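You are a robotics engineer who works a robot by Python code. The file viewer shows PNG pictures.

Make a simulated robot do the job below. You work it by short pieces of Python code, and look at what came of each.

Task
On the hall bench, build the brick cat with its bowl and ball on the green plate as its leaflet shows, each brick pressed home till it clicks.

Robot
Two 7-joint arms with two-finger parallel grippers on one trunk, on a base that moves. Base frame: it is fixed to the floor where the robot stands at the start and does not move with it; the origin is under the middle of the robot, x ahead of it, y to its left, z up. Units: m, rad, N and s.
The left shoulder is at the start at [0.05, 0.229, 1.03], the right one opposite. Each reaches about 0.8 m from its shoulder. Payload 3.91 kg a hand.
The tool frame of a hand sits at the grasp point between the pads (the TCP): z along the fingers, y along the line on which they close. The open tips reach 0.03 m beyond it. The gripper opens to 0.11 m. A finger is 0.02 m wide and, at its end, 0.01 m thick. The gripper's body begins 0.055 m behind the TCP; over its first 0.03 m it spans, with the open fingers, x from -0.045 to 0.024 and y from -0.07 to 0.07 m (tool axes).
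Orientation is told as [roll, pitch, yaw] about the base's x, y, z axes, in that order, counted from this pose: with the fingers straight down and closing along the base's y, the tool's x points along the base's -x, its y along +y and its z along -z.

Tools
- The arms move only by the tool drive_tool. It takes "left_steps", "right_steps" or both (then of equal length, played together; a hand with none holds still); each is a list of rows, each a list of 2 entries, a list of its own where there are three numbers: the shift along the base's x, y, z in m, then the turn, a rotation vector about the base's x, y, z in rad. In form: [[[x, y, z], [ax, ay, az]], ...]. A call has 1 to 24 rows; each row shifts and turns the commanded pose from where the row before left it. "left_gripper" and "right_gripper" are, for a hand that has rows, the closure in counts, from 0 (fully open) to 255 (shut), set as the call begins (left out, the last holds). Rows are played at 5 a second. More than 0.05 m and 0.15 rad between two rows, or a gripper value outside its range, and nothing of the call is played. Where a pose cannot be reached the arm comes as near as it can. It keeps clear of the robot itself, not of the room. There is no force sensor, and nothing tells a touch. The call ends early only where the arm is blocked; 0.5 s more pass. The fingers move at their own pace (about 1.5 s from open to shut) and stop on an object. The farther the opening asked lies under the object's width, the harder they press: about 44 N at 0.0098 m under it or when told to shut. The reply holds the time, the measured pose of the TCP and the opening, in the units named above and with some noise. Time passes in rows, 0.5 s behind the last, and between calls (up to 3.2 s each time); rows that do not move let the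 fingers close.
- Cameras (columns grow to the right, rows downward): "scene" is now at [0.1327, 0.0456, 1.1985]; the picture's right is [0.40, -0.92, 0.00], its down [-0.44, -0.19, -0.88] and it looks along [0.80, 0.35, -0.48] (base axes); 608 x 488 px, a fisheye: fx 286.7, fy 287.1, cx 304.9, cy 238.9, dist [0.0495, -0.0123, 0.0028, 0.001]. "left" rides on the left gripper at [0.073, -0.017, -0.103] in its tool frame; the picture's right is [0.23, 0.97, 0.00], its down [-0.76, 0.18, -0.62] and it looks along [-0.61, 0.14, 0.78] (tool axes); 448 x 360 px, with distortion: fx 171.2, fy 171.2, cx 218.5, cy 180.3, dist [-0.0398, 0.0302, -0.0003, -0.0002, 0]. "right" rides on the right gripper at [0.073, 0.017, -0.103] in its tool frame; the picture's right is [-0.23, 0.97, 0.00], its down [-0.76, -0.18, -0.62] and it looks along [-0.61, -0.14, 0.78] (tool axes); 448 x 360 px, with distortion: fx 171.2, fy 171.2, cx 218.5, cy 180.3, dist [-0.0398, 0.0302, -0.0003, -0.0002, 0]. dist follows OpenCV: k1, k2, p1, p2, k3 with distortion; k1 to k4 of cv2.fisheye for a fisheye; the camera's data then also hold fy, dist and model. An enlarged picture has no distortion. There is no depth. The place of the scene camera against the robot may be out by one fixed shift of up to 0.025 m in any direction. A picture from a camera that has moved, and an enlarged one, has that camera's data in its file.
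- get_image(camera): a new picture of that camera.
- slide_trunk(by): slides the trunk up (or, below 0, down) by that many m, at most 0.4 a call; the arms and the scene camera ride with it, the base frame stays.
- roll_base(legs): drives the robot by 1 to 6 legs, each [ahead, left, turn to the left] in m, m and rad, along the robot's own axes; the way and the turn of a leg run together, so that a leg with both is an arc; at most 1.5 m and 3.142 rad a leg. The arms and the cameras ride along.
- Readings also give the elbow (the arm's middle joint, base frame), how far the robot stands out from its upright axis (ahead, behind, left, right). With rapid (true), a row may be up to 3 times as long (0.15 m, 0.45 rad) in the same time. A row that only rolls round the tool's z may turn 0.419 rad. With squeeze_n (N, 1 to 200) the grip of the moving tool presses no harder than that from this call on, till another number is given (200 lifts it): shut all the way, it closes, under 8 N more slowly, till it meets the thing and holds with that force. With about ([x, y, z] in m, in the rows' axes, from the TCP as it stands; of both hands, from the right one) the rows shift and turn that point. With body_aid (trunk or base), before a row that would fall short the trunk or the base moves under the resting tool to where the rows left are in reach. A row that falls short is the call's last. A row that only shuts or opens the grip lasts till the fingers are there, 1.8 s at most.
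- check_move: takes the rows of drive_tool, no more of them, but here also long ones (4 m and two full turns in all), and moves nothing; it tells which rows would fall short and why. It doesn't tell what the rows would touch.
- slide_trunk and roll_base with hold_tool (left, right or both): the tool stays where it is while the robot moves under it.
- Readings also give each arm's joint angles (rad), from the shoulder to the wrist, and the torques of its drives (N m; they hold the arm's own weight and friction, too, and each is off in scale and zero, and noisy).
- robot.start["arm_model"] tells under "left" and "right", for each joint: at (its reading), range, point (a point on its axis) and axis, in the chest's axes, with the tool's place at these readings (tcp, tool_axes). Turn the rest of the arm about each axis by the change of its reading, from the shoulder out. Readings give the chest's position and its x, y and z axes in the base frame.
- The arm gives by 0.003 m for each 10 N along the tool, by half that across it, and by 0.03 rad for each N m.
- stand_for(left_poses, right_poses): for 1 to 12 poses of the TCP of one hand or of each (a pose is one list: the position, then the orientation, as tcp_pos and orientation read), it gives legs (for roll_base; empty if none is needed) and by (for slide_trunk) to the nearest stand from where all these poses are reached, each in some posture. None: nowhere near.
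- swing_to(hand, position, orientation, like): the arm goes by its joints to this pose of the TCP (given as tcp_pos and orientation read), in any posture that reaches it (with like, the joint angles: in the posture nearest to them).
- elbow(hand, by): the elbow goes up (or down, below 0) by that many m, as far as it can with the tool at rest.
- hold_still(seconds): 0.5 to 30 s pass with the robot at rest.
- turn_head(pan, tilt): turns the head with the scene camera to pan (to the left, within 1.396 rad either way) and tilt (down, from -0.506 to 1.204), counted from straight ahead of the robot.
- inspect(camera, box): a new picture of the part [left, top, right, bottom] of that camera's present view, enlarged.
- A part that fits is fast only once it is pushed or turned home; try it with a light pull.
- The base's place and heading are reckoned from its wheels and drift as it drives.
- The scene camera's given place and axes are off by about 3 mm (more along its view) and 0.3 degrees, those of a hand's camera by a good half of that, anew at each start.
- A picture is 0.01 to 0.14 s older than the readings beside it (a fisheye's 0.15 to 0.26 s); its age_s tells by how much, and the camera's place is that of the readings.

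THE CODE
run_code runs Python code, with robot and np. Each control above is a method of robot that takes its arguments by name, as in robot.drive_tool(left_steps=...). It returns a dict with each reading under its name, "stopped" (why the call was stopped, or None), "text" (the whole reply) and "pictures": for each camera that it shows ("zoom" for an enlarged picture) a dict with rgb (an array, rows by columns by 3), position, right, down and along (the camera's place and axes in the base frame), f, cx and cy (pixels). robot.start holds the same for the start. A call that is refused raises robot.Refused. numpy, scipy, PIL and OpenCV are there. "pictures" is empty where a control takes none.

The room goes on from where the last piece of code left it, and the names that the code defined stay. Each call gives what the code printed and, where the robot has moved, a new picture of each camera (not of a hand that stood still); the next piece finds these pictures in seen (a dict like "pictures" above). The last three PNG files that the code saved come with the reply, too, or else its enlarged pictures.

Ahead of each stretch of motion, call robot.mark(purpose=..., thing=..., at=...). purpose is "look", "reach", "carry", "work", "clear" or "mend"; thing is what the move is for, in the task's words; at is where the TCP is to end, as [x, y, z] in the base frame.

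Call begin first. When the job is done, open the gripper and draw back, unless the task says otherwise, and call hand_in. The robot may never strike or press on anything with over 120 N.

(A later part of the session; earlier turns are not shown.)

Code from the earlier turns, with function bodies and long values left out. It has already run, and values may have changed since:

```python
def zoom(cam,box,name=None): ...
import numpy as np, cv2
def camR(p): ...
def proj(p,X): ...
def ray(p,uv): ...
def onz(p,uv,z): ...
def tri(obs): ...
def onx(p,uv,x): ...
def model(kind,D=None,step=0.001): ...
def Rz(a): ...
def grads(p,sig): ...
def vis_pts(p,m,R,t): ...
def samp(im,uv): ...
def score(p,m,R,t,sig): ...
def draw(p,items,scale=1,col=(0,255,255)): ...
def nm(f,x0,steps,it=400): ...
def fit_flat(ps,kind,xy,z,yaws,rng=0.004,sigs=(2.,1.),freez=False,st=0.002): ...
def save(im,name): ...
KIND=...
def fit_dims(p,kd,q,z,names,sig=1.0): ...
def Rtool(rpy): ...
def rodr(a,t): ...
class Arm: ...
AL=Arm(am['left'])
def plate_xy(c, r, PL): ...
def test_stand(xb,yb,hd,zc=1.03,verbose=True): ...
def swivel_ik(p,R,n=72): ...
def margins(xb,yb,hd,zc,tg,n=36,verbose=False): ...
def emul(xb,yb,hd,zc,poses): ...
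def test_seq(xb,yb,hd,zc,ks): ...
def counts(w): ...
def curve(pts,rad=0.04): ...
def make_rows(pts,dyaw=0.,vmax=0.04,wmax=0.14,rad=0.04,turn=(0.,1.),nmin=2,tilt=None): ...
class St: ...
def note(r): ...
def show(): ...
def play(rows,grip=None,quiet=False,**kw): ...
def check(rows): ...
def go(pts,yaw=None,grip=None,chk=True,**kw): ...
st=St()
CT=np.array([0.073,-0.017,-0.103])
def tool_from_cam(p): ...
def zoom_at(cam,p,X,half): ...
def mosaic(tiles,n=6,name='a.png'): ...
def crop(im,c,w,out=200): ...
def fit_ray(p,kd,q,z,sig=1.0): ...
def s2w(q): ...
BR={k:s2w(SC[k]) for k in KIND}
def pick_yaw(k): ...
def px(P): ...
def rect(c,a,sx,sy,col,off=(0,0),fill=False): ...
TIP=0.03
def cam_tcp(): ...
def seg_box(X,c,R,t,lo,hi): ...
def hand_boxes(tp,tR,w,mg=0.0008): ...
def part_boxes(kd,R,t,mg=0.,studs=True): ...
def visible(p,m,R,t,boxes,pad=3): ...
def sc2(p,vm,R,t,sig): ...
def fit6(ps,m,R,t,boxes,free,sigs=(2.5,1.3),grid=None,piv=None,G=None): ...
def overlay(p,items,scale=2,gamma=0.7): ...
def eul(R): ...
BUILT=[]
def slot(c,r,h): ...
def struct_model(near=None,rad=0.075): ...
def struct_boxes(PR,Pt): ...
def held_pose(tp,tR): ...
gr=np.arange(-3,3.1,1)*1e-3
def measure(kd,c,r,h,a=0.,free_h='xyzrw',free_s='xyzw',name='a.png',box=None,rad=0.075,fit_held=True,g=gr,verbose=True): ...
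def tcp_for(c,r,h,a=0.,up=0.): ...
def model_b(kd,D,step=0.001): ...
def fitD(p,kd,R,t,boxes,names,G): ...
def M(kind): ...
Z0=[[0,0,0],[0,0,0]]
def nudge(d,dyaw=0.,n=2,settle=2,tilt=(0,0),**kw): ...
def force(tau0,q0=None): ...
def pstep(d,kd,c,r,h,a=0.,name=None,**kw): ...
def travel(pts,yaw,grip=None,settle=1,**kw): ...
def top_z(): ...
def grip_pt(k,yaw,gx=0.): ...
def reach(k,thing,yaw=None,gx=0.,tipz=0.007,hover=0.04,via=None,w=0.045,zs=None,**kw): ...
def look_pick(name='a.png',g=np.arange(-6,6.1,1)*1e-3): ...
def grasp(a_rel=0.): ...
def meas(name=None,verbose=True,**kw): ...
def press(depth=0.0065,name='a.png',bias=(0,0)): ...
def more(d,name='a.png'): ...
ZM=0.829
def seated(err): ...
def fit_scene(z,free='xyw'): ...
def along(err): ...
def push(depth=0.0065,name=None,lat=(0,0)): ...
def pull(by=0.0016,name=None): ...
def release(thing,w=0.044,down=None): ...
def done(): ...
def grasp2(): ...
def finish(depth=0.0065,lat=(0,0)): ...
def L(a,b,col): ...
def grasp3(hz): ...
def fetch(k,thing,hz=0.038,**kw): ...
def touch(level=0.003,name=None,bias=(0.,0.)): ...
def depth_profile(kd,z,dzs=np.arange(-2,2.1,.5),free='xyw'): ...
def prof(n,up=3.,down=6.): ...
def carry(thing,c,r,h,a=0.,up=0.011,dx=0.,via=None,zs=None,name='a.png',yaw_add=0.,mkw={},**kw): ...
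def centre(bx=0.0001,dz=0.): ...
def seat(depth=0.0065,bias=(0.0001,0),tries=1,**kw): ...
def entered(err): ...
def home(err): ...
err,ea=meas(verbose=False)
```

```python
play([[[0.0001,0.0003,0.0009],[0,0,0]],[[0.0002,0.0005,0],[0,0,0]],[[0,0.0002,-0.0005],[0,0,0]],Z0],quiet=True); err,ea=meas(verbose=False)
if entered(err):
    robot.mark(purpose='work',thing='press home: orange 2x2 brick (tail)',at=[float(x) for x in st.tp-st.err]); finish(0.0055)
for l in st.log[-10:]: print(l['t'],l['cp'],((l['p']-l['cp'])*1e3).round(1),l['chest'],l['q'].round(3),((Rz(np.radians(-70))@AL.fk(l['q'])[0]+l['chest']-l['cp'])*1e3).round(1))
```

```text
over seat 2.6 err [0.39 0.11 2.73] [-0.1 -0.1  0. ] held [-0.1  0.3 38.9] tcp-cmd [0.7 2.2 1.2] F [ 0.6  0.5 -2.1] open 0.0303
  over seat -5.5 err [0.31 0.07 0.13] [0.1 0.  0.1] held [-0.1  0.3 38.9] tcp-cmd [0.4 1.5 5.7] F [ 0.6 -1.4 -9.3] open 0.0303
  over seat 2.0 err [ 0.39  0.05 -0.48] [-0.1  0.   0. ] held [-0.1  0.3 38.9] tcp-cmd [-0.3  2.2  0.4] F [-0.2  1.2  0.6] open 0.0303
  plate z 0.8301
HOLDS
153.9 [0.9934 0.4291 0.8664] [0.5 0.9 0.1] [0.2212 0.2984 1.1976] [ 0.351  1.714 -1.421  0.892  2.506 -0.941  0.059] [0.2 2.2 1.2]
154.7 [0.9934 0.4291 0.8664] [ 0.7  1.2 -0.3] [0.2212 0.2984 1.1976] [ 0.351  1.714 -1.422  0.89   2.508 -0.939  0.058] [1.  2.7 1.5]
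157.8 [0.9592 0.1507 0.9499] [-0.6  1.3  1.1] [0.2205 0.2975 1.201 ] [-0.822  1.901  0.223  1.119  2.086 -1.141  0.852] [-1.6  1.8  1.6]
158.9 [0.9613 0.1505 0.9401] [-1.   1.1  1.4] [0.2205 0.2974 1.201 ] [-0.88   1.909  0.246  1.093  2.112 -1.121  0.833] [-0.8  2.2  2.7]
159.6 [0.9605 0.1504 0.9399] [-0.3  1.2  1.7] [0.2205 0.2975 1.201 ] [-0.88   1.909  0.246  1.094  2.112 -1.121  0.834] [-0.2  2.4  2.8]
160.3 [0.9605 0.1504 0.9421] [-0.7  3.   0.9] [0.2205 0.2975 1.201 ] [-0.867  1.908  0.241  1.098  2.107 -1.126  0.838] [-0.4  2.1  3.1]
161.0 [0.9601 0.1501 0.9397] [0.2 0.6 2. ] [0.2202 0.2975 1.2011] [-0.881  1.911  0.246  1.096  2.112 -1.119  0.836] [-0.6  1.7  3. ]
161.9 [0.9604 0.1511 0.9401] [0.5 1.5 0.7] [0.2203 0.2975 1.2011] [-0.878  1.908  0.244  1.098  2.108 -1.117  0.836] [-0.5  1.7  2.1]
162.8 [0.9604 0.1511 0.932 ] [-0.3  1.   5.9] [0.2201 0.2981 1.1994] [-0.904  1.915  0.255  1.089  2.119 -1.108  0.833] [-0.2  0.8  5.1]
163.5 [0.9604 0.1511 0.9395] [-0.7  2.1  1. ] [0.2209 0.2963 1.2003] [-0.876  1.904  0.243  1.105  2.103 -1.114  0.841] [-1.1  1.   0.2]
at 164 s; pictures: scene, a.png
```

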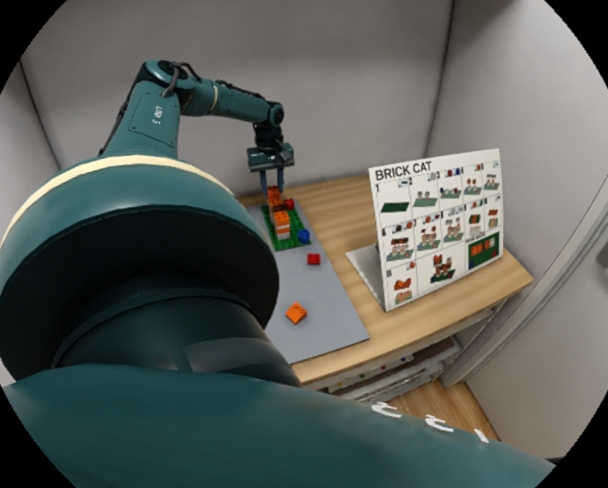

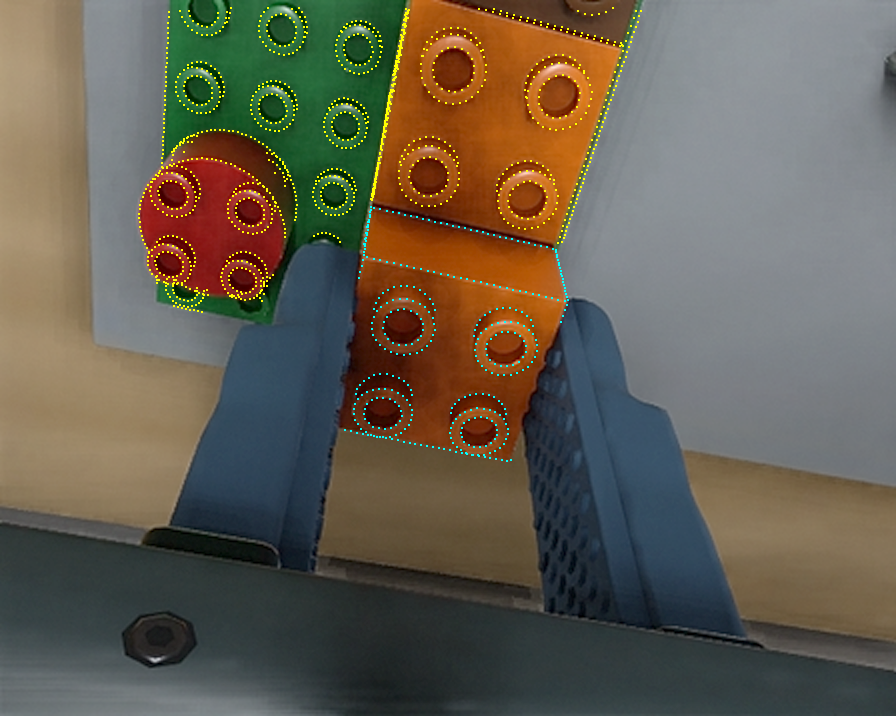

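```python
def centre(bx=0.0002):
    e=st.err; d=np.array([bx-e[0],-e[1]]); d*=1+0.0003/max(np.linalg.norm(d),3e-4); w=-st.ea[2] if abs(st.ea[2])>0.006 else 0.
    j=st.job; lev=st.cp[2]-j['z0']; up=max(0.0004,0.0034-lev); dn=0.0026-lev-up
    play([[[float(d[0]*.3),float(d[1]*.3),float(up)],[0,0,float(w)]],[[float(d[0]*.5),float(d[1]*.5),0],[0,0,0]],[[float(d[0]*.2),float(d[1]*.2),float(dn)],[0,0,0]],Z0],quiet=True); return meas(verbose=False)
done(); release('orange 2x2 brick (tail)')
fetch('RP','red 2x2 plate (collar)',hz=0.0332,tipz=0.003,hover=0.042)
carry('red 2x2 plate onto the front body brick',2.5,1.5,.0704)
```

```text
plate [0.9124 0.1365 0.829 ] 1.13
t 167.1 cmd [0.7634 0.0954 0.9043] -15.85 | meas-cmd mm [-1.6  1.7  0.9] rpy [  0.17   0.23 -15.64] open 44.4 q [-0.73  1.98  0.13  1.84  1.74 -0.89  1.34] stop None
RP shift mm [1.2 0.3] deg -0.3 s 0.74 free z [ 0.3 -0.  -0.7] | d [  1.3   0.3 -44. ] dyaw -0.67 tcp-cmd [0.5 2.2 1.7] rp [ 0.31 -0.01]
t 169.1 cmd [0.7648 0.0958 0.8616] -16.52 | meas-cmd mm [-1.2  0.9  1.8] rpy [  0.11   0.   -16.39] open 30.6 q [-0.93  2.02  0.2   1.78  1.73 -0.77  1.34] stop None
 held [ 0.38  0.23 34.48] [-0.26 -0.02 -0.46] s 0.70 mat z 0.8293
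t 171.4 cmd [0.8638 0.1491 0.9452] 1.60 | meas-cmd mm [0.5 1.7 1. ] rpy [ 0.17 -0.06  1.95] open 30.6 q [-0.25  1.79 -0.18  1.6   1.79 -1.14  1.24] stop None
tcp [0.8656 0.1506 0.9472] -cmd [1.8  1.49 2.  ] rpy [ 0.16 -0.12  1.8 ]
 held mm [ 0.68  0.22 33.94] rot [ 0.   -0.   -0.02] s 0.68 | struct shift [ 1.37 -0.    0.14] [0.27 0.28 0.06] s 0.69
 ERR (plate axes) mm [-0.58 -0.55 13.72] deg [-0.12 -0.39  0.59]
at 171 s; pictures: scene, left, a.png
```

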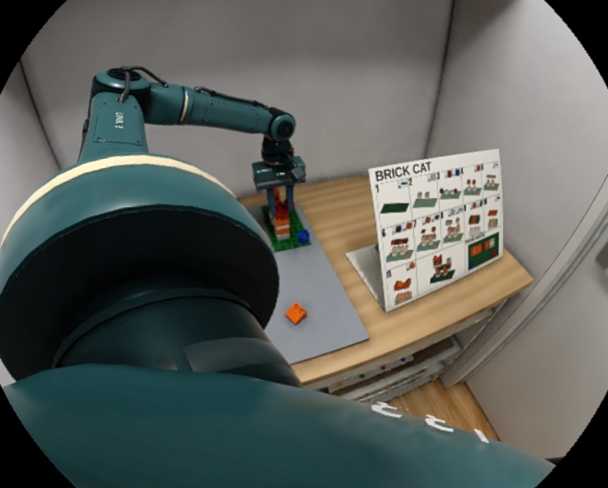

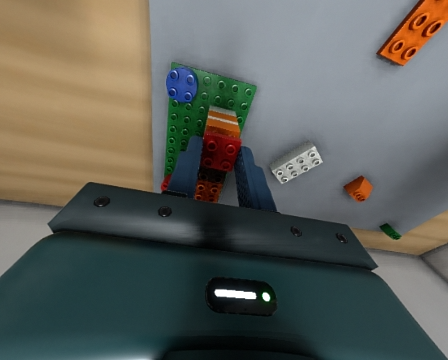

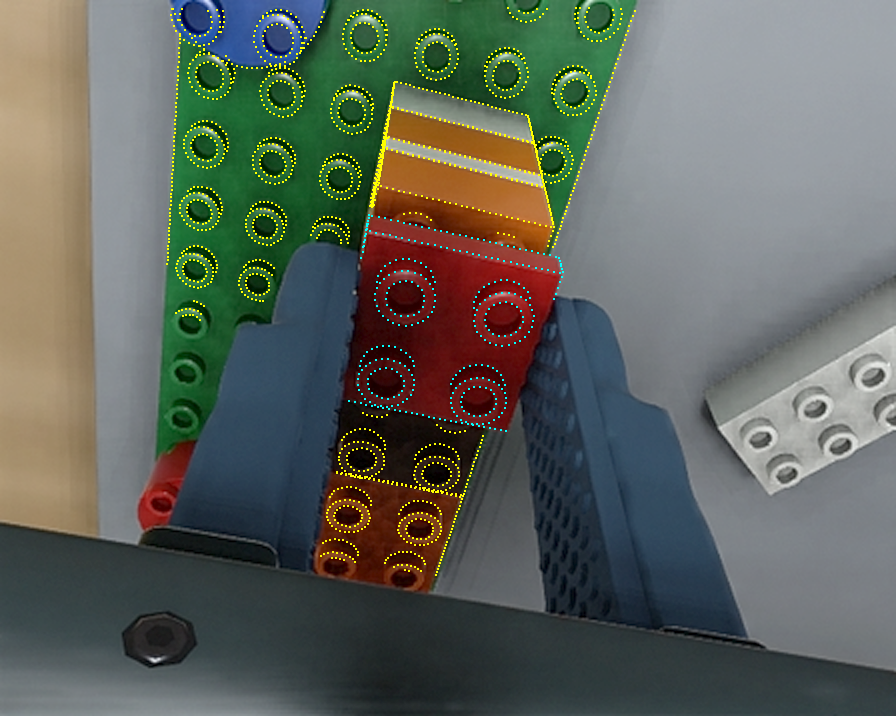

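```python
def set_depth(z):
    d=st.ht-CT; st.ht=CT+d*(z-CT[2])/d[2]; st.job['mkw']['free_h']='xyw'
set_depth(0.0343); meas()
seat(depth=0.006,bias=(0.0001,0))
```

```text
tcp [0.8656 0.1506 0.9472] -cmd [1.8  1.49 2.  ] rpy [ 0.16 -0.12  1.8 ]
 held mm [ 0.43  0.26 34.31] rot [ 0.   -0.   -0.14] s 0.68 | struct shift [ 1.33 -0.01  0.18] [0.28 0.24 0.04] s 0.69
 ERR (plate axes) mm [-0.28 -0.5  13.3 ] deg [-0.13 -0.35  0.48]
  over seat 2.6 err [ 0.02 -0.12  3.25] [-0.1 -0.1  0. ] held [ 0.4  0.3 34.3] tcp-cmd [1.5 1.2 1.8] F [ 0.1 -0.7 -2.3] open 0.0306
  over seat -6.0 err [ 0.01 -0.07 -0.  ] [-0.1 -0.6 -0.2] held [ 0.4  0.3 34.3] tcp-cmd [0.6 1.6 8.1] F [ -0.3  -4.1 -14. ] open 0.0306
  over seat 2.0 err [ 0.09 -0.04 -0.04] [-0.2 -0.4 -0.1] held [ 0.4  0.3 34.3] tcp-cmd [0.3 2.6 1.4] F [-0.4 -0.8  1.1] open 0.0306
  plate z 0.8299
HOLDS
at 175 s; pictures: scene, left, a.png
```

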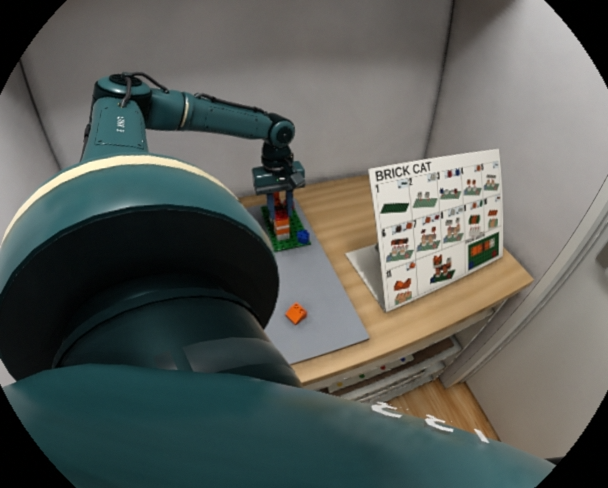

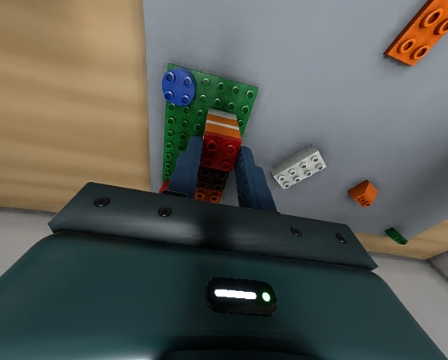

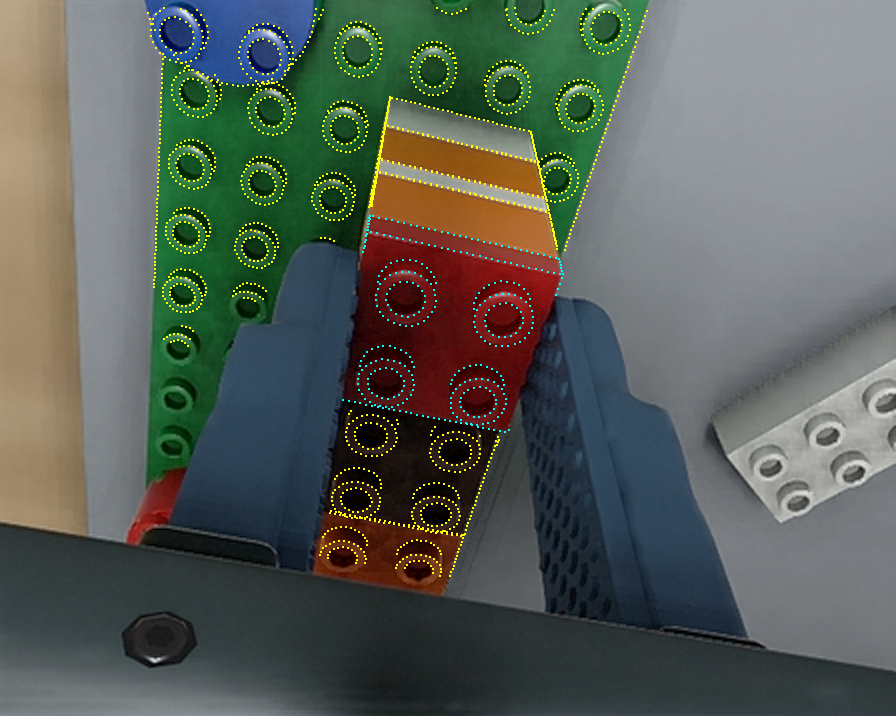

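```python
done()
def chk(poses,dz=0.):
    p0=st.cp.copy();y0=st.cy;rows=[]
    for (x,y,z,a) in poses:
        p=np.array([x,y,z-dz]);a=np.radians(a); rows.append([list(map(float,p-p0)),[0,0,float(a-y0)]]);p0=p;y0=a
    return robot.check_move(left_steps=rows)['text'][:260]
for a in (37.1,-52.9):
  for dz in (0,0.04,0.08):
    x,y=BR['W1'][:2]
    print('W1',a,dz,chk([(0.864,.149,.975,1),(x,y,.935,a),(x,y,.906,a),(x,y,.866,a),(x,y,.93,a),(.96,.15,.99,1),(.96,.15,.95,1)],dz))
for a in (0.6,-89.4):
  for dz in (0,0.04):
    x,y=BR['O1'][:2]
    print('O1',a,dz,chk([(0.864,.149,.99,1),(x,y,.935,a),(x,y,.906,a),(x,y,.866,a),(x,y,.93,a),(.864,.15,1.0,1),(.864,.15,.955,1)],dz))
print(st.r['trunk travel left (down, up)'])
```

```text
plate [0.9125 0.1373 0.829 ] 1.19
W1 37.1 0 left hand would fall short: row 2, 5 (row 2: joint 2, 5 at its end (1 is at the shoulder); short by 0.05 m and 0.07 rad; another posture of the arm reaches the last pose; with body_aid the robot looks for a place from which the rows are in reach)
W1 37.1 0.04 every row is in reach
W1 37.1 0.08 every row is in reach
W1 -52.9 0 left hand would fall short: row 6, 7 (row 6: joint 2, 7 at its end (1 is at the shoulder); short by 0.093 m and 0.157 rad; another posture of the arm reaches the last pose; with body_aid the robot looks for a place from which the rows are in reach)
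W1 -52.9 0.04 left hand would fall short: row 6, 7 (row 6: joint 2, 7 at its end (1 is at the shoulder); short by 0.057 m and 0.087 rad; another posture of the arm reaches the last pose; with body_aid the robot looks for a place from which the rows are in reach)
W1 -52.9 0.08 left hand would fall short: row 6, 7 (row 6: joint 1, 2, 7 at its end (1 is at the shoulder); short by 0.036 m and 0.07 rad; another posture of the arm reaches the last pose; with body_aid the robot looks for a place from which the rows are in reach)
O1 0.6 0 left hand would fall short: row 6 (row 6: joint 4 at its end (1 is at the shoulder); short by 0.392 m and 0.0 rad; another posture of the arm reaches the last pose; with body_aid the robot looks for a place from which the rows are in reach)
O1 0.6 0.04 every row is in reach
O1 -89.4 0 left hand would fall short: row 2, 6 (row 2: joint 2, 4 at its end (1 is at the shoulder); short by 0.07 m and 0.244 rad; another posture of the arm reaches the last pose; with body_aid the robot looks for a place from which the rows are in reach)
O1 -89.4 0.04 every row is in reach
[-0.42, 0.083]
at 175 s; pictures: scene
```

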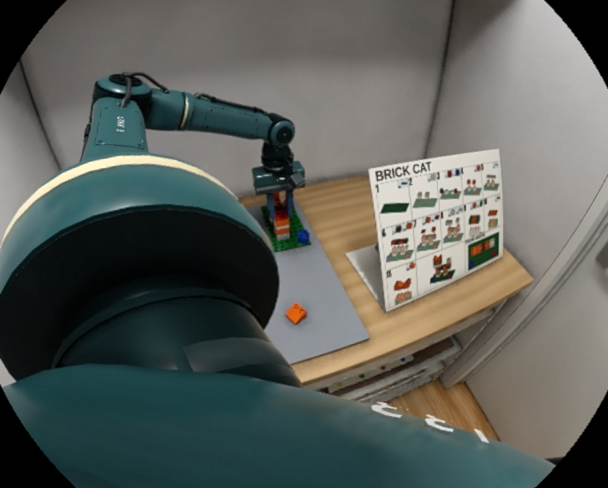

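```python
release('red 2x2 plate (collar)')
r=robot.slide_trunk(by=0.05); st.cp[2]+=0.05; note(r); show()
x,y=BR['W1'][:2]
print(chk([(x,y,.935,37.1),(x,y,.906,37.1),(x,y,.866,37.1),(x,y,.93,37.1),(.96,.15,1.0,1),(.96,.15,.95,1)]))
def reach(k,thing,yaw=None,gx=0.,tipz=0.007,hover=0.04,via=None,w=0.045,zs=None,rise=True,**kw):
    yaw=pick_yaw(k) if yaw is None else yaw; xy=grip_pt(k,yaw,gx); zg=ZM+tipz+TIP
    st.job=dict(k=k,yaw=yaw,gx=gx,tipz=tipz,thing=thing)
    robot.mark(purpose='reach',thing=thing,at=[float(xy[0]),float(xy[1]),float(zg)])
    zs=zs or max(top_z()+TIP+0.022,st.cp[2]+0.035,zg+hover+0.012)
    pts=([[st.cp[0]+st.off[0],st.cp[1]+st.off[1],zs]] if rise else [])+(via or [])+[[*xy,zg+hover+0.025],[*xy,zg+hover]]
    travel(np.array(pts)-st.off,yaw,grip=counts(w),rad=0.03,turn=kw.pop('turn',(.15,.92) if rise else (.05,.92)),vmax=0.045,**kw)
    return look_pick()
reach('W1','white 2x2 brick (tail tip)',rise=False)
print(st.r['left_elbow'])
```

```text
t 177.7 cmd [0.8641 0.1497 0.9819] 1.11 | meas-cmd mm [0.3 0.9 1.5] rpy [ 0.   -0.11  1.43] open 43.6 q [-0.29  1.78 -0.16  1.6   1.78 -1.12  1.24] stop None
every row is in reach
t 181.9 cmd [0.5747 0.545  0.9063] 37.10 | meas-cmd mm [-0.3  1.6  2.1] rpy [ 0.    0.17 37.01] open 44.7 q [-0.44  1.82 -1.89  2.27  1.95  0.83  1.22] stop None
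W1 shift mm [-0.  -2.2] deg -0.2 s 0.80 free z [ 0.6  0.8 -2.6] | d [ -0.6  -2.8 -42.4] dyaw 0.00 tcp-cmd [1.3 2.8 2.1] rp [0.06 0.14]
[0.7474, 0.4165, 1.3051]
at 182 s; pictures: scene, right, left, a.png
```

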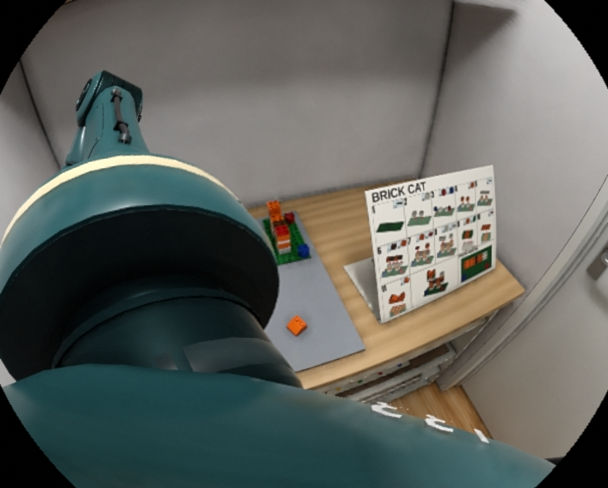

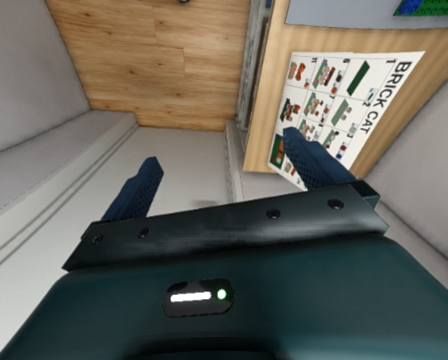

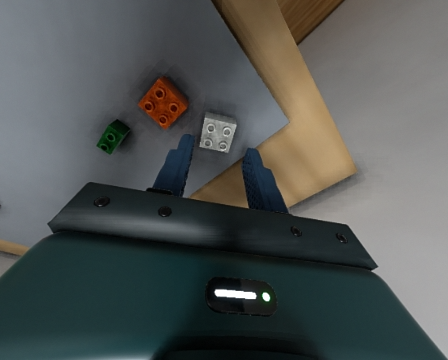

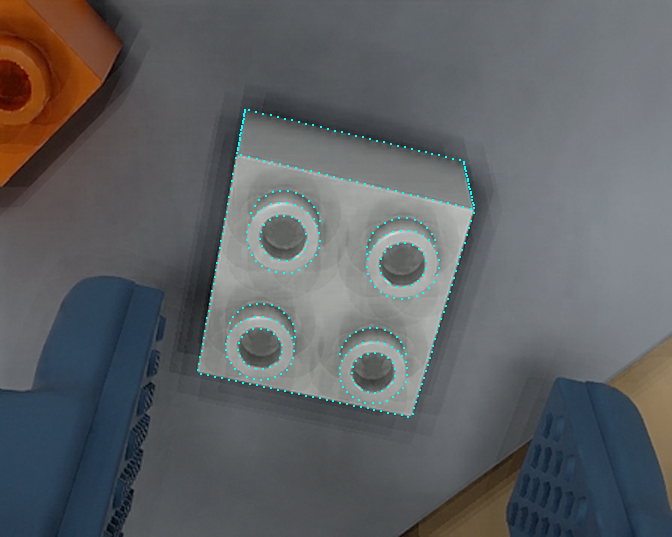

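```python
def carry(thing,c,r,h,a=0.,up=0.011,dx=0.,via=None,zs=None,name='a.png',yaw_add=0.,mkw={},**kw):
    j=st.job; kd=KIND[j['k']]; m=dict(free_s='xyzrpw',rad=0.1); m.update(mkw); j.update(c=c,r=r,h=h,a=a,kd=kd,mkw=m,dx=dx)
    T,yaw=tcp_for(c,r,h,a,up); yaw+=yaw_add
    robot.mark(purpose='carry',thing=thing,at=[float(x) for x in T-[0,0,up]])
    T=T+st.PR@[dx,0,0]
    zs=zs or max(top_z()+st.ht[2]+0.016,T[2]+0.022)
    z1=ZM+0.024+0.026+st.ht[2]; p0=st.cp+st.off
    # reach the crossing height before coming within 0.11 m of the cat's axis
    A=st.Pt+st.PR@slot(1,1.5,0); B=st.Pt+st.PR@slot(9,1.5,0); u=np.linspace(0,1,101); L=p0[:2]+u[:,None]*(T[:2]-p0[:2])
    s=np.clip((L-A[:2])@(B-A)[:2]/np.sum((B-A)[:2]**2),0,1); dist=np.linalg.norm(L-(A[:2]+s[:,None]*(B-A)[:2]),axis=1)
    i=np.argmax(dist<0.095)
    pts=([[p0[0],p0[1],z1],[*L[i],zs]] if np.linalg.norm(L[i]-p0[:2])>0.05 else [[p0[0],p0[1],zs]])
    if via is not None: pts=via
    pts=pts+[[T[0],T[1],zs],T]
    travel(np.array(pts)-st.off,yaw,rad=0.025,turn=kw.pop('turn',(.12,.8)),settle=2,vmax=0.045,**kw)
    return meas(name=name)
st.off=np.array([0.0006,0.002,0.0012])
grasp3(0.0368)
carry('white 2x2 brick onto the tail',8.5,1.5,.0896)
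```

```text
t 183.7 cmd [0.574  0.5422 0.8652] 37.11 | meas-cmd mm [0.3 1.7 1.4] rpy [ 0.06  0.34 37.18] open 30.3 q [-0.41  1.71 -1.83  2.19  2.08  0.78  1.16] stop None
 held [-0.84  0.33 39.08] [-0.09 -0.1  -0.02] s 0.73 mat z 0.8276
t 188.3 cmd [0.9587 0.1519 0.9675] 1.21 | meas-cmd mm [-0.1  2.2  1.6] rpy [-0.06  0.06  1.32] open 30.3 q [ 0.45  1.25 -0.31  1.09  1.24 -1.57  0.89] stop None
tcp [0.9591 0.1549 0.9707] -cmd [0.41 2.92 3.19] rpy [-0.02  0.02  1.41]
 held mm [-0.58  0.39 38.75] rot [ 0.   -0.   -0.12] s 0.73 | struct shift [-0.23  0.31  2.16] [0.3  0.37 0.02] s 0.66
 ERR (plate axes) mm [-0.29  0.71 11.16] deg [-0.32 -0.34  0.08]
at 188 s; pictures: scene, left, a.png
```

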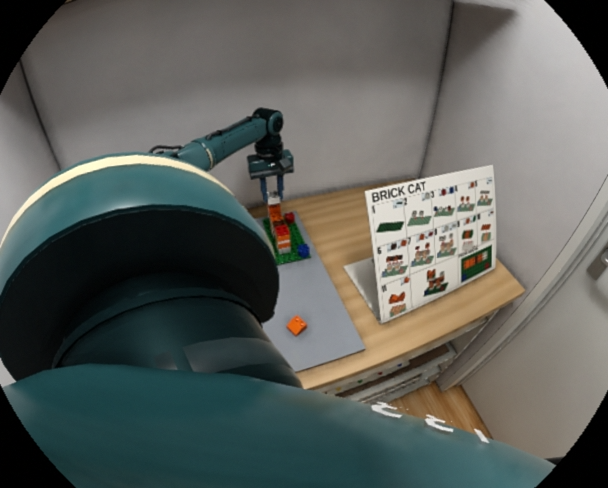

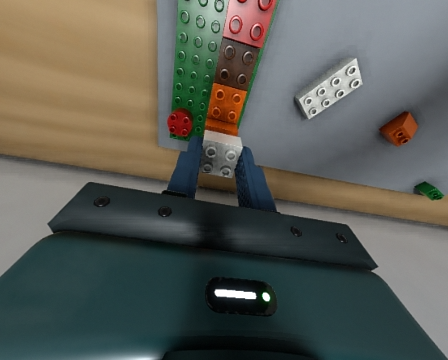

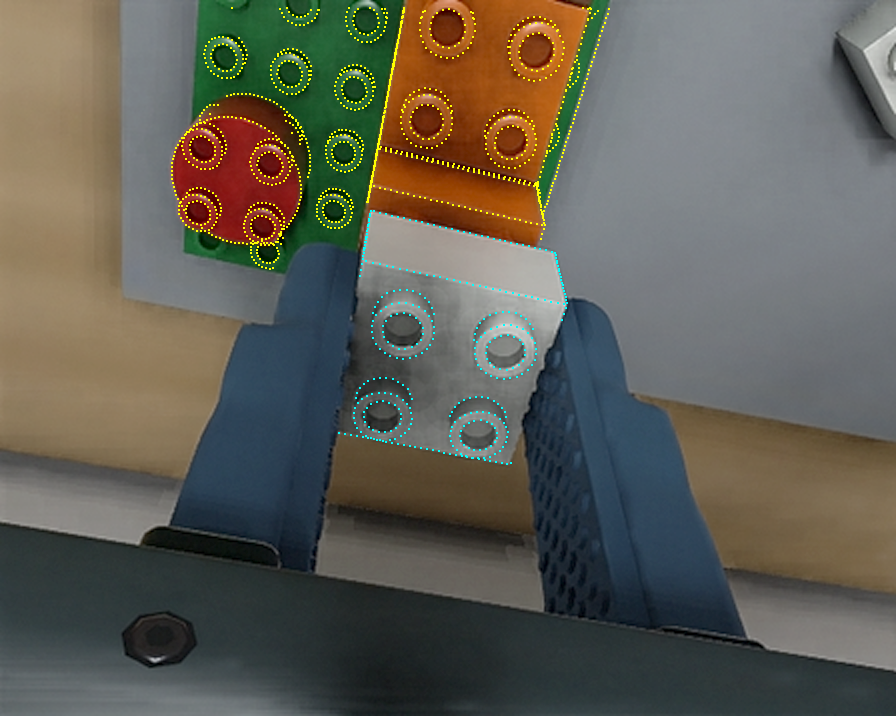

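```python
st.job['mkw'].update(box=[120,10,340,186],rad=0.14); meas()
seat(depth=0.0055,bias=(0.0002,0))
```

```text
tcp [0.9591 0.1549 0.9707] -cmd [0.41 2.92 3.19] rpy [-0.02  0.02  1.41]
 held mm [-0.55  0.36 38.67] rot [ 0.  -0.  -0.1] s 0.72 | struct shift [-0.04  0.16  1.86] [ 0.27  0.07 -0.15] s 0.65
 ERR (plate axes) mm [-0.45  0.83 11.53] deg [-0.29 -0.05  0.27]
  over seat 2.6 err [0.67 0.09 3.83] [-0.5 -0.   0.1] held [-0.5  0.3 38.7] tcp-cmd [0.7 1.8 2.7] F [ 0.9 -0.2 -0.9] open 0.0303
  over seat 2.6 err [-0.56  0.18  3.31] [-0.4 -0.1  0.1] held [-0.6  0.3 38.7] tcp-cmd [0.  2.  2.5] F [-0.  -0.   0.2] open 0.0303
  over seat -5.5 err [-0.07  0.18  0.06] [-0.1 -0.3 -0.2] held [-0.5  0.3 38.7] tcp-cmd [0.1 2.6 6.9] F [ 0.6 -0.1 -7.7] open 0.0303
  over seat 2.0 err [-0.27 -0.09  0.86] [0.3 0.8 0. ] held [-0.5  0.3 38.7] tcp-cmd [0.7 2.5 1.5] F [ 1.6 -0.5  0.4] open 0.0303
  plate z 0.8292
HOLDS
at 192 s; pictures: scene, left, a.png
```

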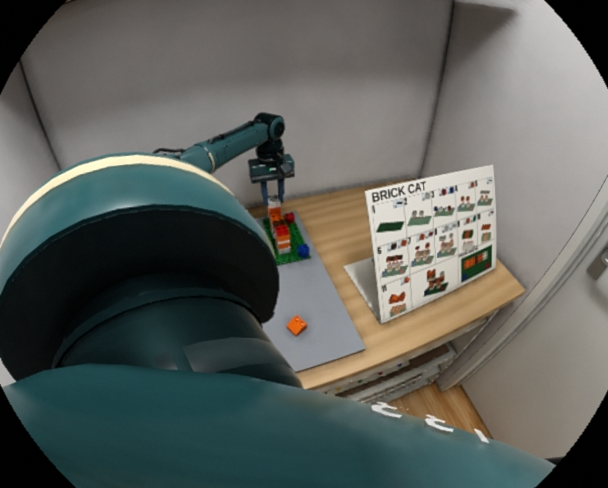

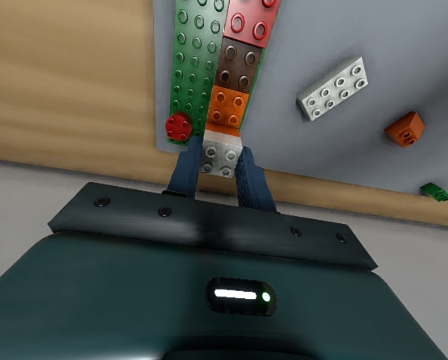

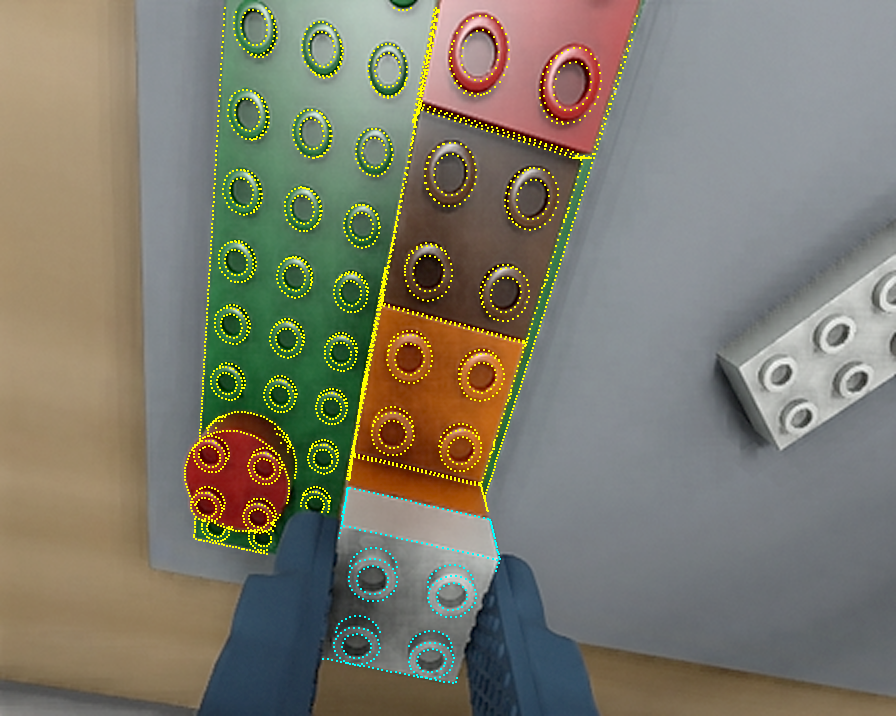

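```python
robot.mark(purpose='clear',thing='white 2x2 brick (tail tip)',at=[float(x) for x in st.cp+[0,0,.03]])
play([[[0,0,-0.002],[0,0,0]]],quiet=True); err,ea=meas(verbose=False); print(st.mPt,eul(st.mPR))
st.job['mkw'].update(box=None,rad=0.1); err,ea=meas(verbose=False,name='a.png'); print(st.mPt,eul(st.mPR))
zq=zoom('scene',[240,185,320,265],'b.png')
```

```text
over seat 0.0 err [-0.09  0.11 -0.  ] [0.2 0.3 0.2] held [-0.6  0.3 38.7] tcp-cmd [-0.3  2.6  1.8] F [-0.4 -1.3 -1.1] open 0.0303
[0.9118 0.1386 0.8299] [ 0.1318 -0.3028  0.5361]
  over seat 0.0 err [-0.11  0.24 -1.25] [-0.1 -0.2  0.2] held [-0.6  0.3 38.7] tcp-cmd [-0.3  2.6  1.8] F [-0.4 -1.3 -1.1] open 0.0303
[0.9111 0.1389 0.8315] [0.4396 0.1693 0.5786]
at 193 s; pictures: scene, a.png, b.png
```

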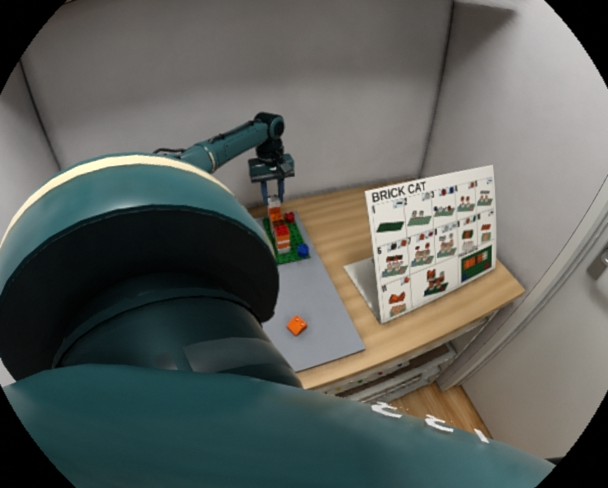

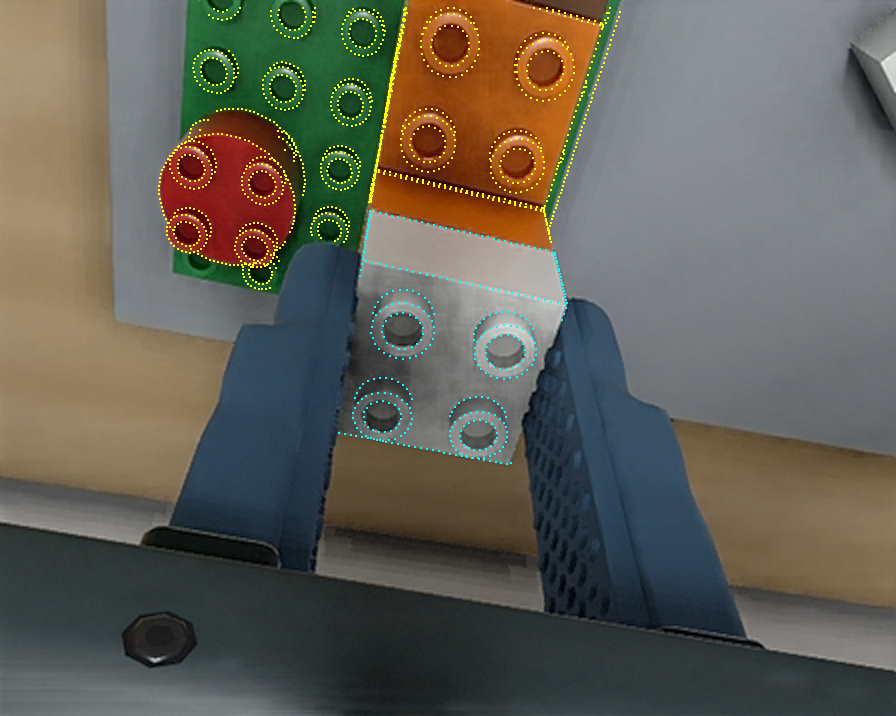

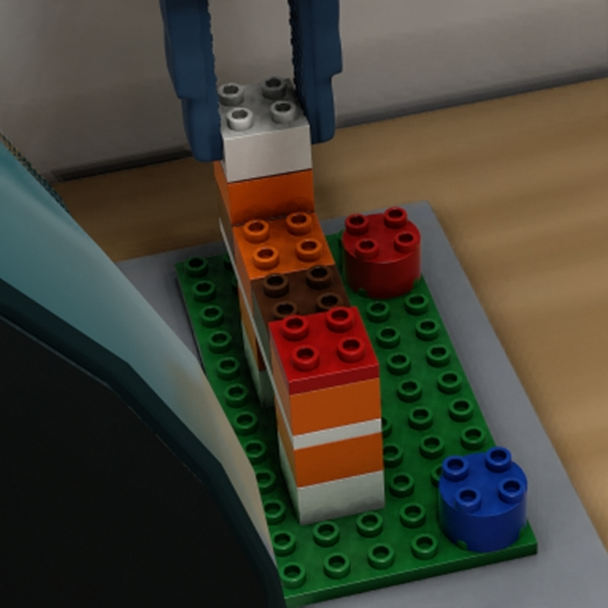

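```python
st.job['mkw'].update(box=[120,10,340,186],rad=0.14); meas(verbose=False)
done(); st.PR=Rz(np.radians(0.7)); st.Pt=np.array([0.9118,0.138,0.829])
release('white 2x2 brick (tail tip)',down=0)
reach('W4','white 2x4 brick (chin)')
zq=zoom('scene',[240,185,320,265],'b.png')
```

```text
over seat 0.0 err [-0.12  0.1   0.  ] [0.2 0.3 0.2] held [-0.6  0.3 38.7] tcp-cmd [-0.3  2.6  1.8] F [-0.4 -1.3 -1.1] open 0.0303
plate [0.9118 0.1378 0.829 ] 0.87
t 196.4 cmd [0.8952 0.272  0.9048] -35.71 | meas-cmd mm [-0.5  3.   1.5] rpy [  0.06   0.23 -35.7 ] open 44.5 q [ 0.02  1.81 -0.89  1.52  1.99 -0.76  0.24] stop None
W4 shift mm [-0.3  0.3] deg 0.1 s 0.78 free z [ 0. -0. -0.] | d [  1.    0.  -41.3] dyaw -0.02 tcp-cmd [-0.7  2.3  2.5] rp [0.04 0.17]
at 196 s; pictures: scene, left, a.png, b.png
```

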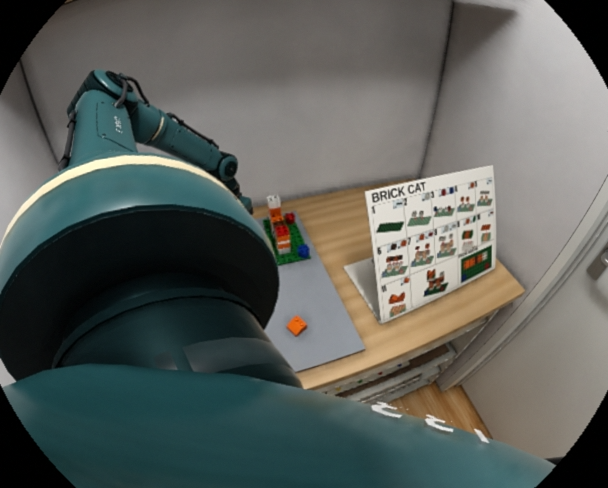

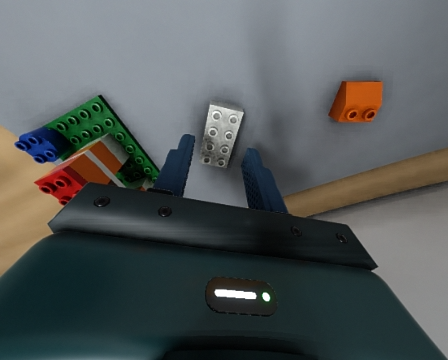

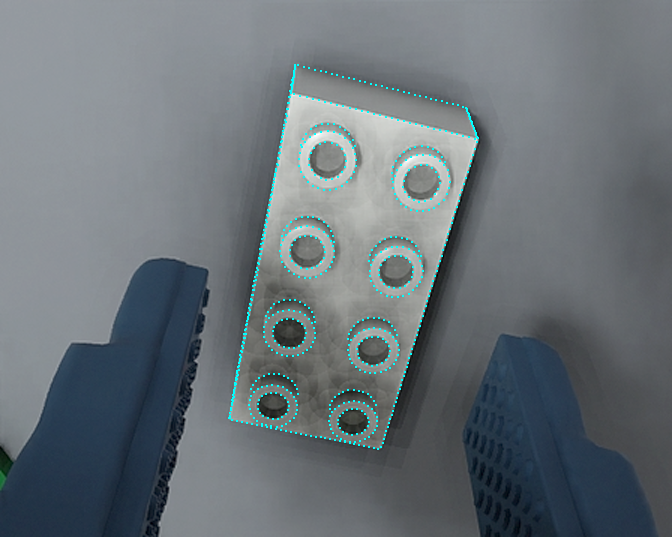

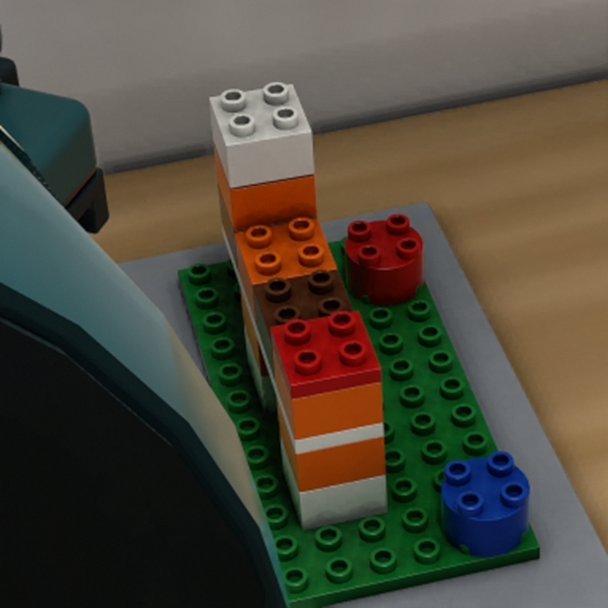

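```python
def audit(z,R0_,t0,names=None,extra=[],free='z',g=gr*2):
    m=struct_model(); PR,Pt,val,v=fit6([z],m,R0_,t0,extra+struct_boxes(R0_,t0),'xyw',sigs=(2.5,1.2),grid=dict(x=g*2,y=g))
    PR,Pt,val,v=fit6([z],m,PR,Pt,extra+struct_boxes(PR,Pt),'xyzrpw',sigs=(1.5,1.0)); print('all',Pt,eul(PR).round(2),round(val,3))
    B=extra+struct_boxes(PR,Pt)
    for k,kd,c,r,h,a in BUILT:
        if names and k not in names: continue
        R,t=PR@Rz(a),Pt+PR@slot(c,r,h); n=len(visible(z,M(kd),R,t,B)[0])
        if n<25: print(k,'hidden'); continue
        R2,t2,val,v=fit6([z],M(kd),R,t,B,free,sigs=(1.5,1.0)); print(k,n,(v*1e3).round(2),round(val,2),end=' | ')
    print(); return PR,Pt
PRs,Pts=audit(zq,st.PR,st.Pt+[0.0125,0,0])
zq2=zoom('scene',[255,190,300,235])
c=proj(zq2,Pts+PRs@slot(7.5,1.5,.0896))[0].astype(int); c2=proj(zq2,Pts+PRs@slot(1.5,1.5,.05))[0].astype(int)
save(np.hstack([crop(zq2['rgb'],c,75,600),crop(zq2['rgb'],c2,75,600)]),'a.png')
```

```text
all [0.9215 0.137  0.8306] [0.19 0.14 1.15] 0.702
W3 182 [0.6] 0.86 | W2 108 [0.46] 0.7 | RD 376 [0.2] 0.69 | BL 378 [-0.03] 0.72 | O6 182 [0.58] 0.84 | O5 103 [-0.22] 0.81 | P8 335 [0.18] 0.85 | O2 182 [0.66] 0.76 | B2 366 [-0.07] 0.73 | O3 415 [-0.25] 0.75 | B1 119 [-0.49] 0.65 | O4 169 [0.73] 0.69 | RP 438 [-0.07] 0.73 | W1 479 [0.35] 0.78 |
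at 196 s; pictures: a.png
```

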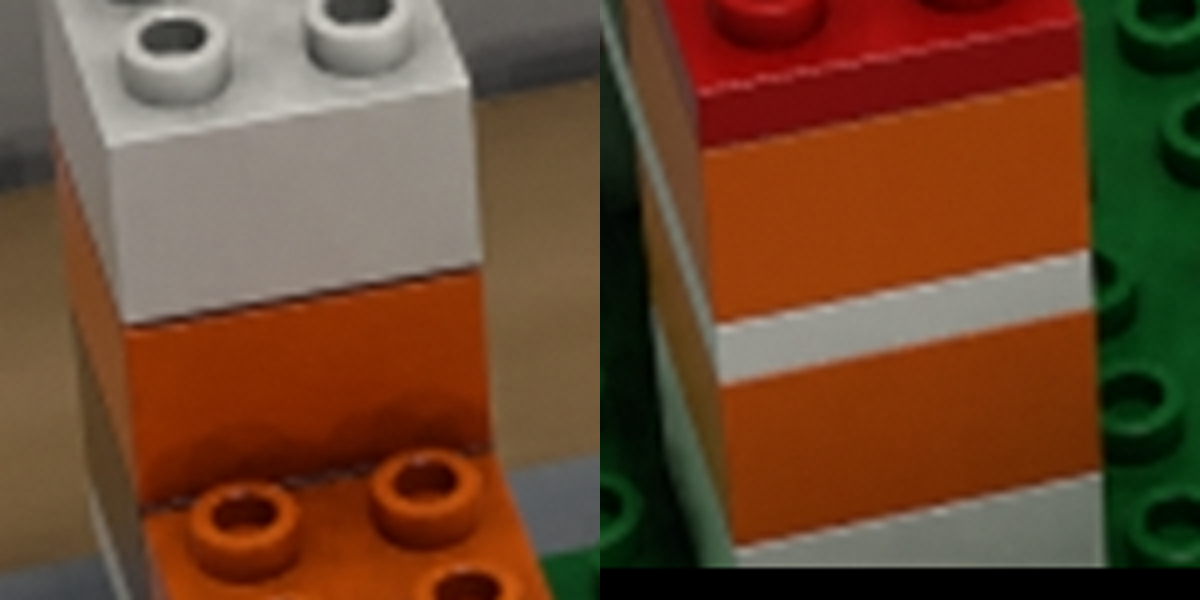

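```python
st.off=np.array([0.0003,0.0022,0.0016])
grasp3(0.0365)
carry('white 2x4 brick onto the red plate',2.5,1.5,.0768,mkw=dict(box=[120,60,320,220],rad=0.12))
```

```text
t 198.2 cmd [0.8962 0.272  0.8649] -35.73 | meas-cmd mm [-0.6  2.1  2.2] rpy [  0.11   0.11 -35.47] open 30.1 q [-0.    1.69 -0.87  1.43  1.91 -0.75  0.26] stop None
 held [ 0.19  0.24 38.51] [-0.12 -0.07 -0.28] s 0.71 mat z 0.8279
t 201.1 cmd [0.8635 0.151  0.9537] 0.98 | meas-cmd mm [0.4 2.1 2.5] rpy [0.   0.17 0.92] open 30.1 q [-0.55  1.93 -0.16  1.57  1.98 -0.87  1.16] stop None
tcp [0.8642 0.1543 0.9554] -cmd [0.73 3.33 1.73] rpy [-0.03  0.2   1.  ]
 held mm [ 0.94  0.24 37.28] rot [-0.    0.   -0.26] s 0.74 | struct shift [-0.15 -0.51  0.59] [ 0.47  0.32 -0.06] s 0.63
 ERR (plate axes) mm [-0.34  1.71 11.76] deg [-0.5  -0.12  0.1 ]
at 201 s; pictures: scene, left, a.png
```

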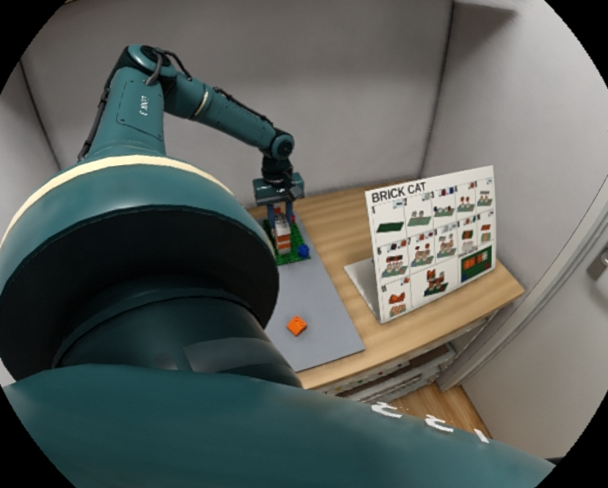

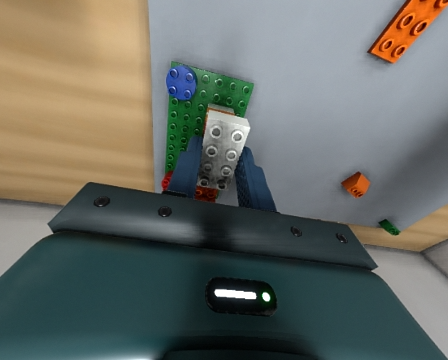

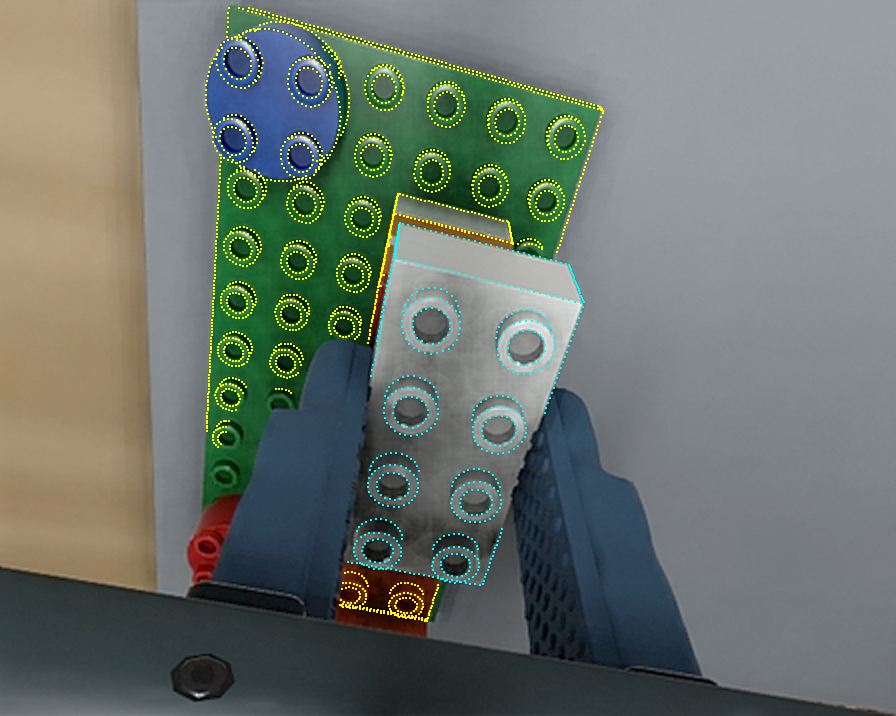

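```python
zz=zoom('left',[170,100,280,196]); depth_profile('24',zz,dzs=np.arange(-1,2.1,.5))
def scene_check(name='a.png'):
    j=st.job; z=zoom('scene',[240,190,320,270]); R,t=held_pose(st.tp,st.tR); so=np.array([0.0100,-0.001,0.001])
    HB=hand_boxes(st.tp+so,st.tR,.0315,mg=0.002)+part_boxes(j['kd'],R,t+so,mg=0.002); m=struct_model()
    PR,Pt,val,v=fit6([z],m,st.mPR,st.mPt+so,HB+struct_boxes(st.mPR,st.mPt+so),'xyw',sigs=(2.5,1.2),grid=dict(x=gr*1.5,y=gr))
    PR,Pt,val,v=fit6([z],m,PR,Pt,HB+struct_boxes(PR,Pt),'xyzrpw',sigs=(1.5,1.))
    R1=PR@st.mPR.T@R; t1=Pt+PR@st.mPR.T@(t-st.mPt); d=t1-t
    B=hand_boxes(st.tp+d,st.tR,.0315,mg=0.001)+part_boxes(j['kd'],R1,t1)+struct_boxes(PR,Pt)
    R2,t2,val2,v=fit6([z],M(j['kd']),R1,t1,B,'xy',sigs=(1.5,1.),grid=dict(x=gr*.5,y=gr*.5))
    print('scene: struct',Pt,eul(PR).round(2),round(val,2),'held vs hand-cam (x incl. z)',(v*1e3).round(2),round(val2,2))
    c=proj(z,t2)[0].astype(int); im=overlay(z,[(m,PR,Pt,HB+struct_boxes(PR,Pt),(255,255,0)),(M(j['kd']),R2,t2,B,(0,255,255))],3)
    save(crop(im,c*3+[0,60],400,800),name)
set_depth(0.038); meas(); scene_check()
```

```text
[ 1.36  0.12 36.28] [-0.    0.   -0.21] 0.7124
[ 1.13  0.21 36.78] [-0.    0.   -0.27] 0.7423
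[ 0.9   0.32 37.28] [-0.    0.   -0.26] 0.7546
[ 0.64  0.4  37.78] [-0.    0.   -0.24] 0.7497
[ 0.4   0.47 38.27] [-0.    0.   -0.21] 0.741
[ 0.1   0.55 38.77] [-0.    0.   -0.09] 0.717
[-0.18  0.64 39.27] [-0.    0.   -0.02] 0.6757
tcp [0.8642 0.1543 0.9554] -cmd [0.73 3.33 1.73] rpy [-0.03  0.2   1.  ]
 held mm [ 0.56  0.32 38.  ] rot [-0.    0.   -0.22] s 0.73 | struct shift [ 0.01 -0.5   0.68] [ 0.45  0.49 -0.03] s 0.63
 ERR (plate axes) mm [-0.14  1.76 10.95] deg [-0.48 -0.28  0.12]
scene: struct [0.9219 0.1368 0.8303] [0.15 0.15 1.14] 0.7 held vs hand-cam (x incl. z) [ 2.04 -0.22] 0.74
at 201 s; pictures: a.png
```

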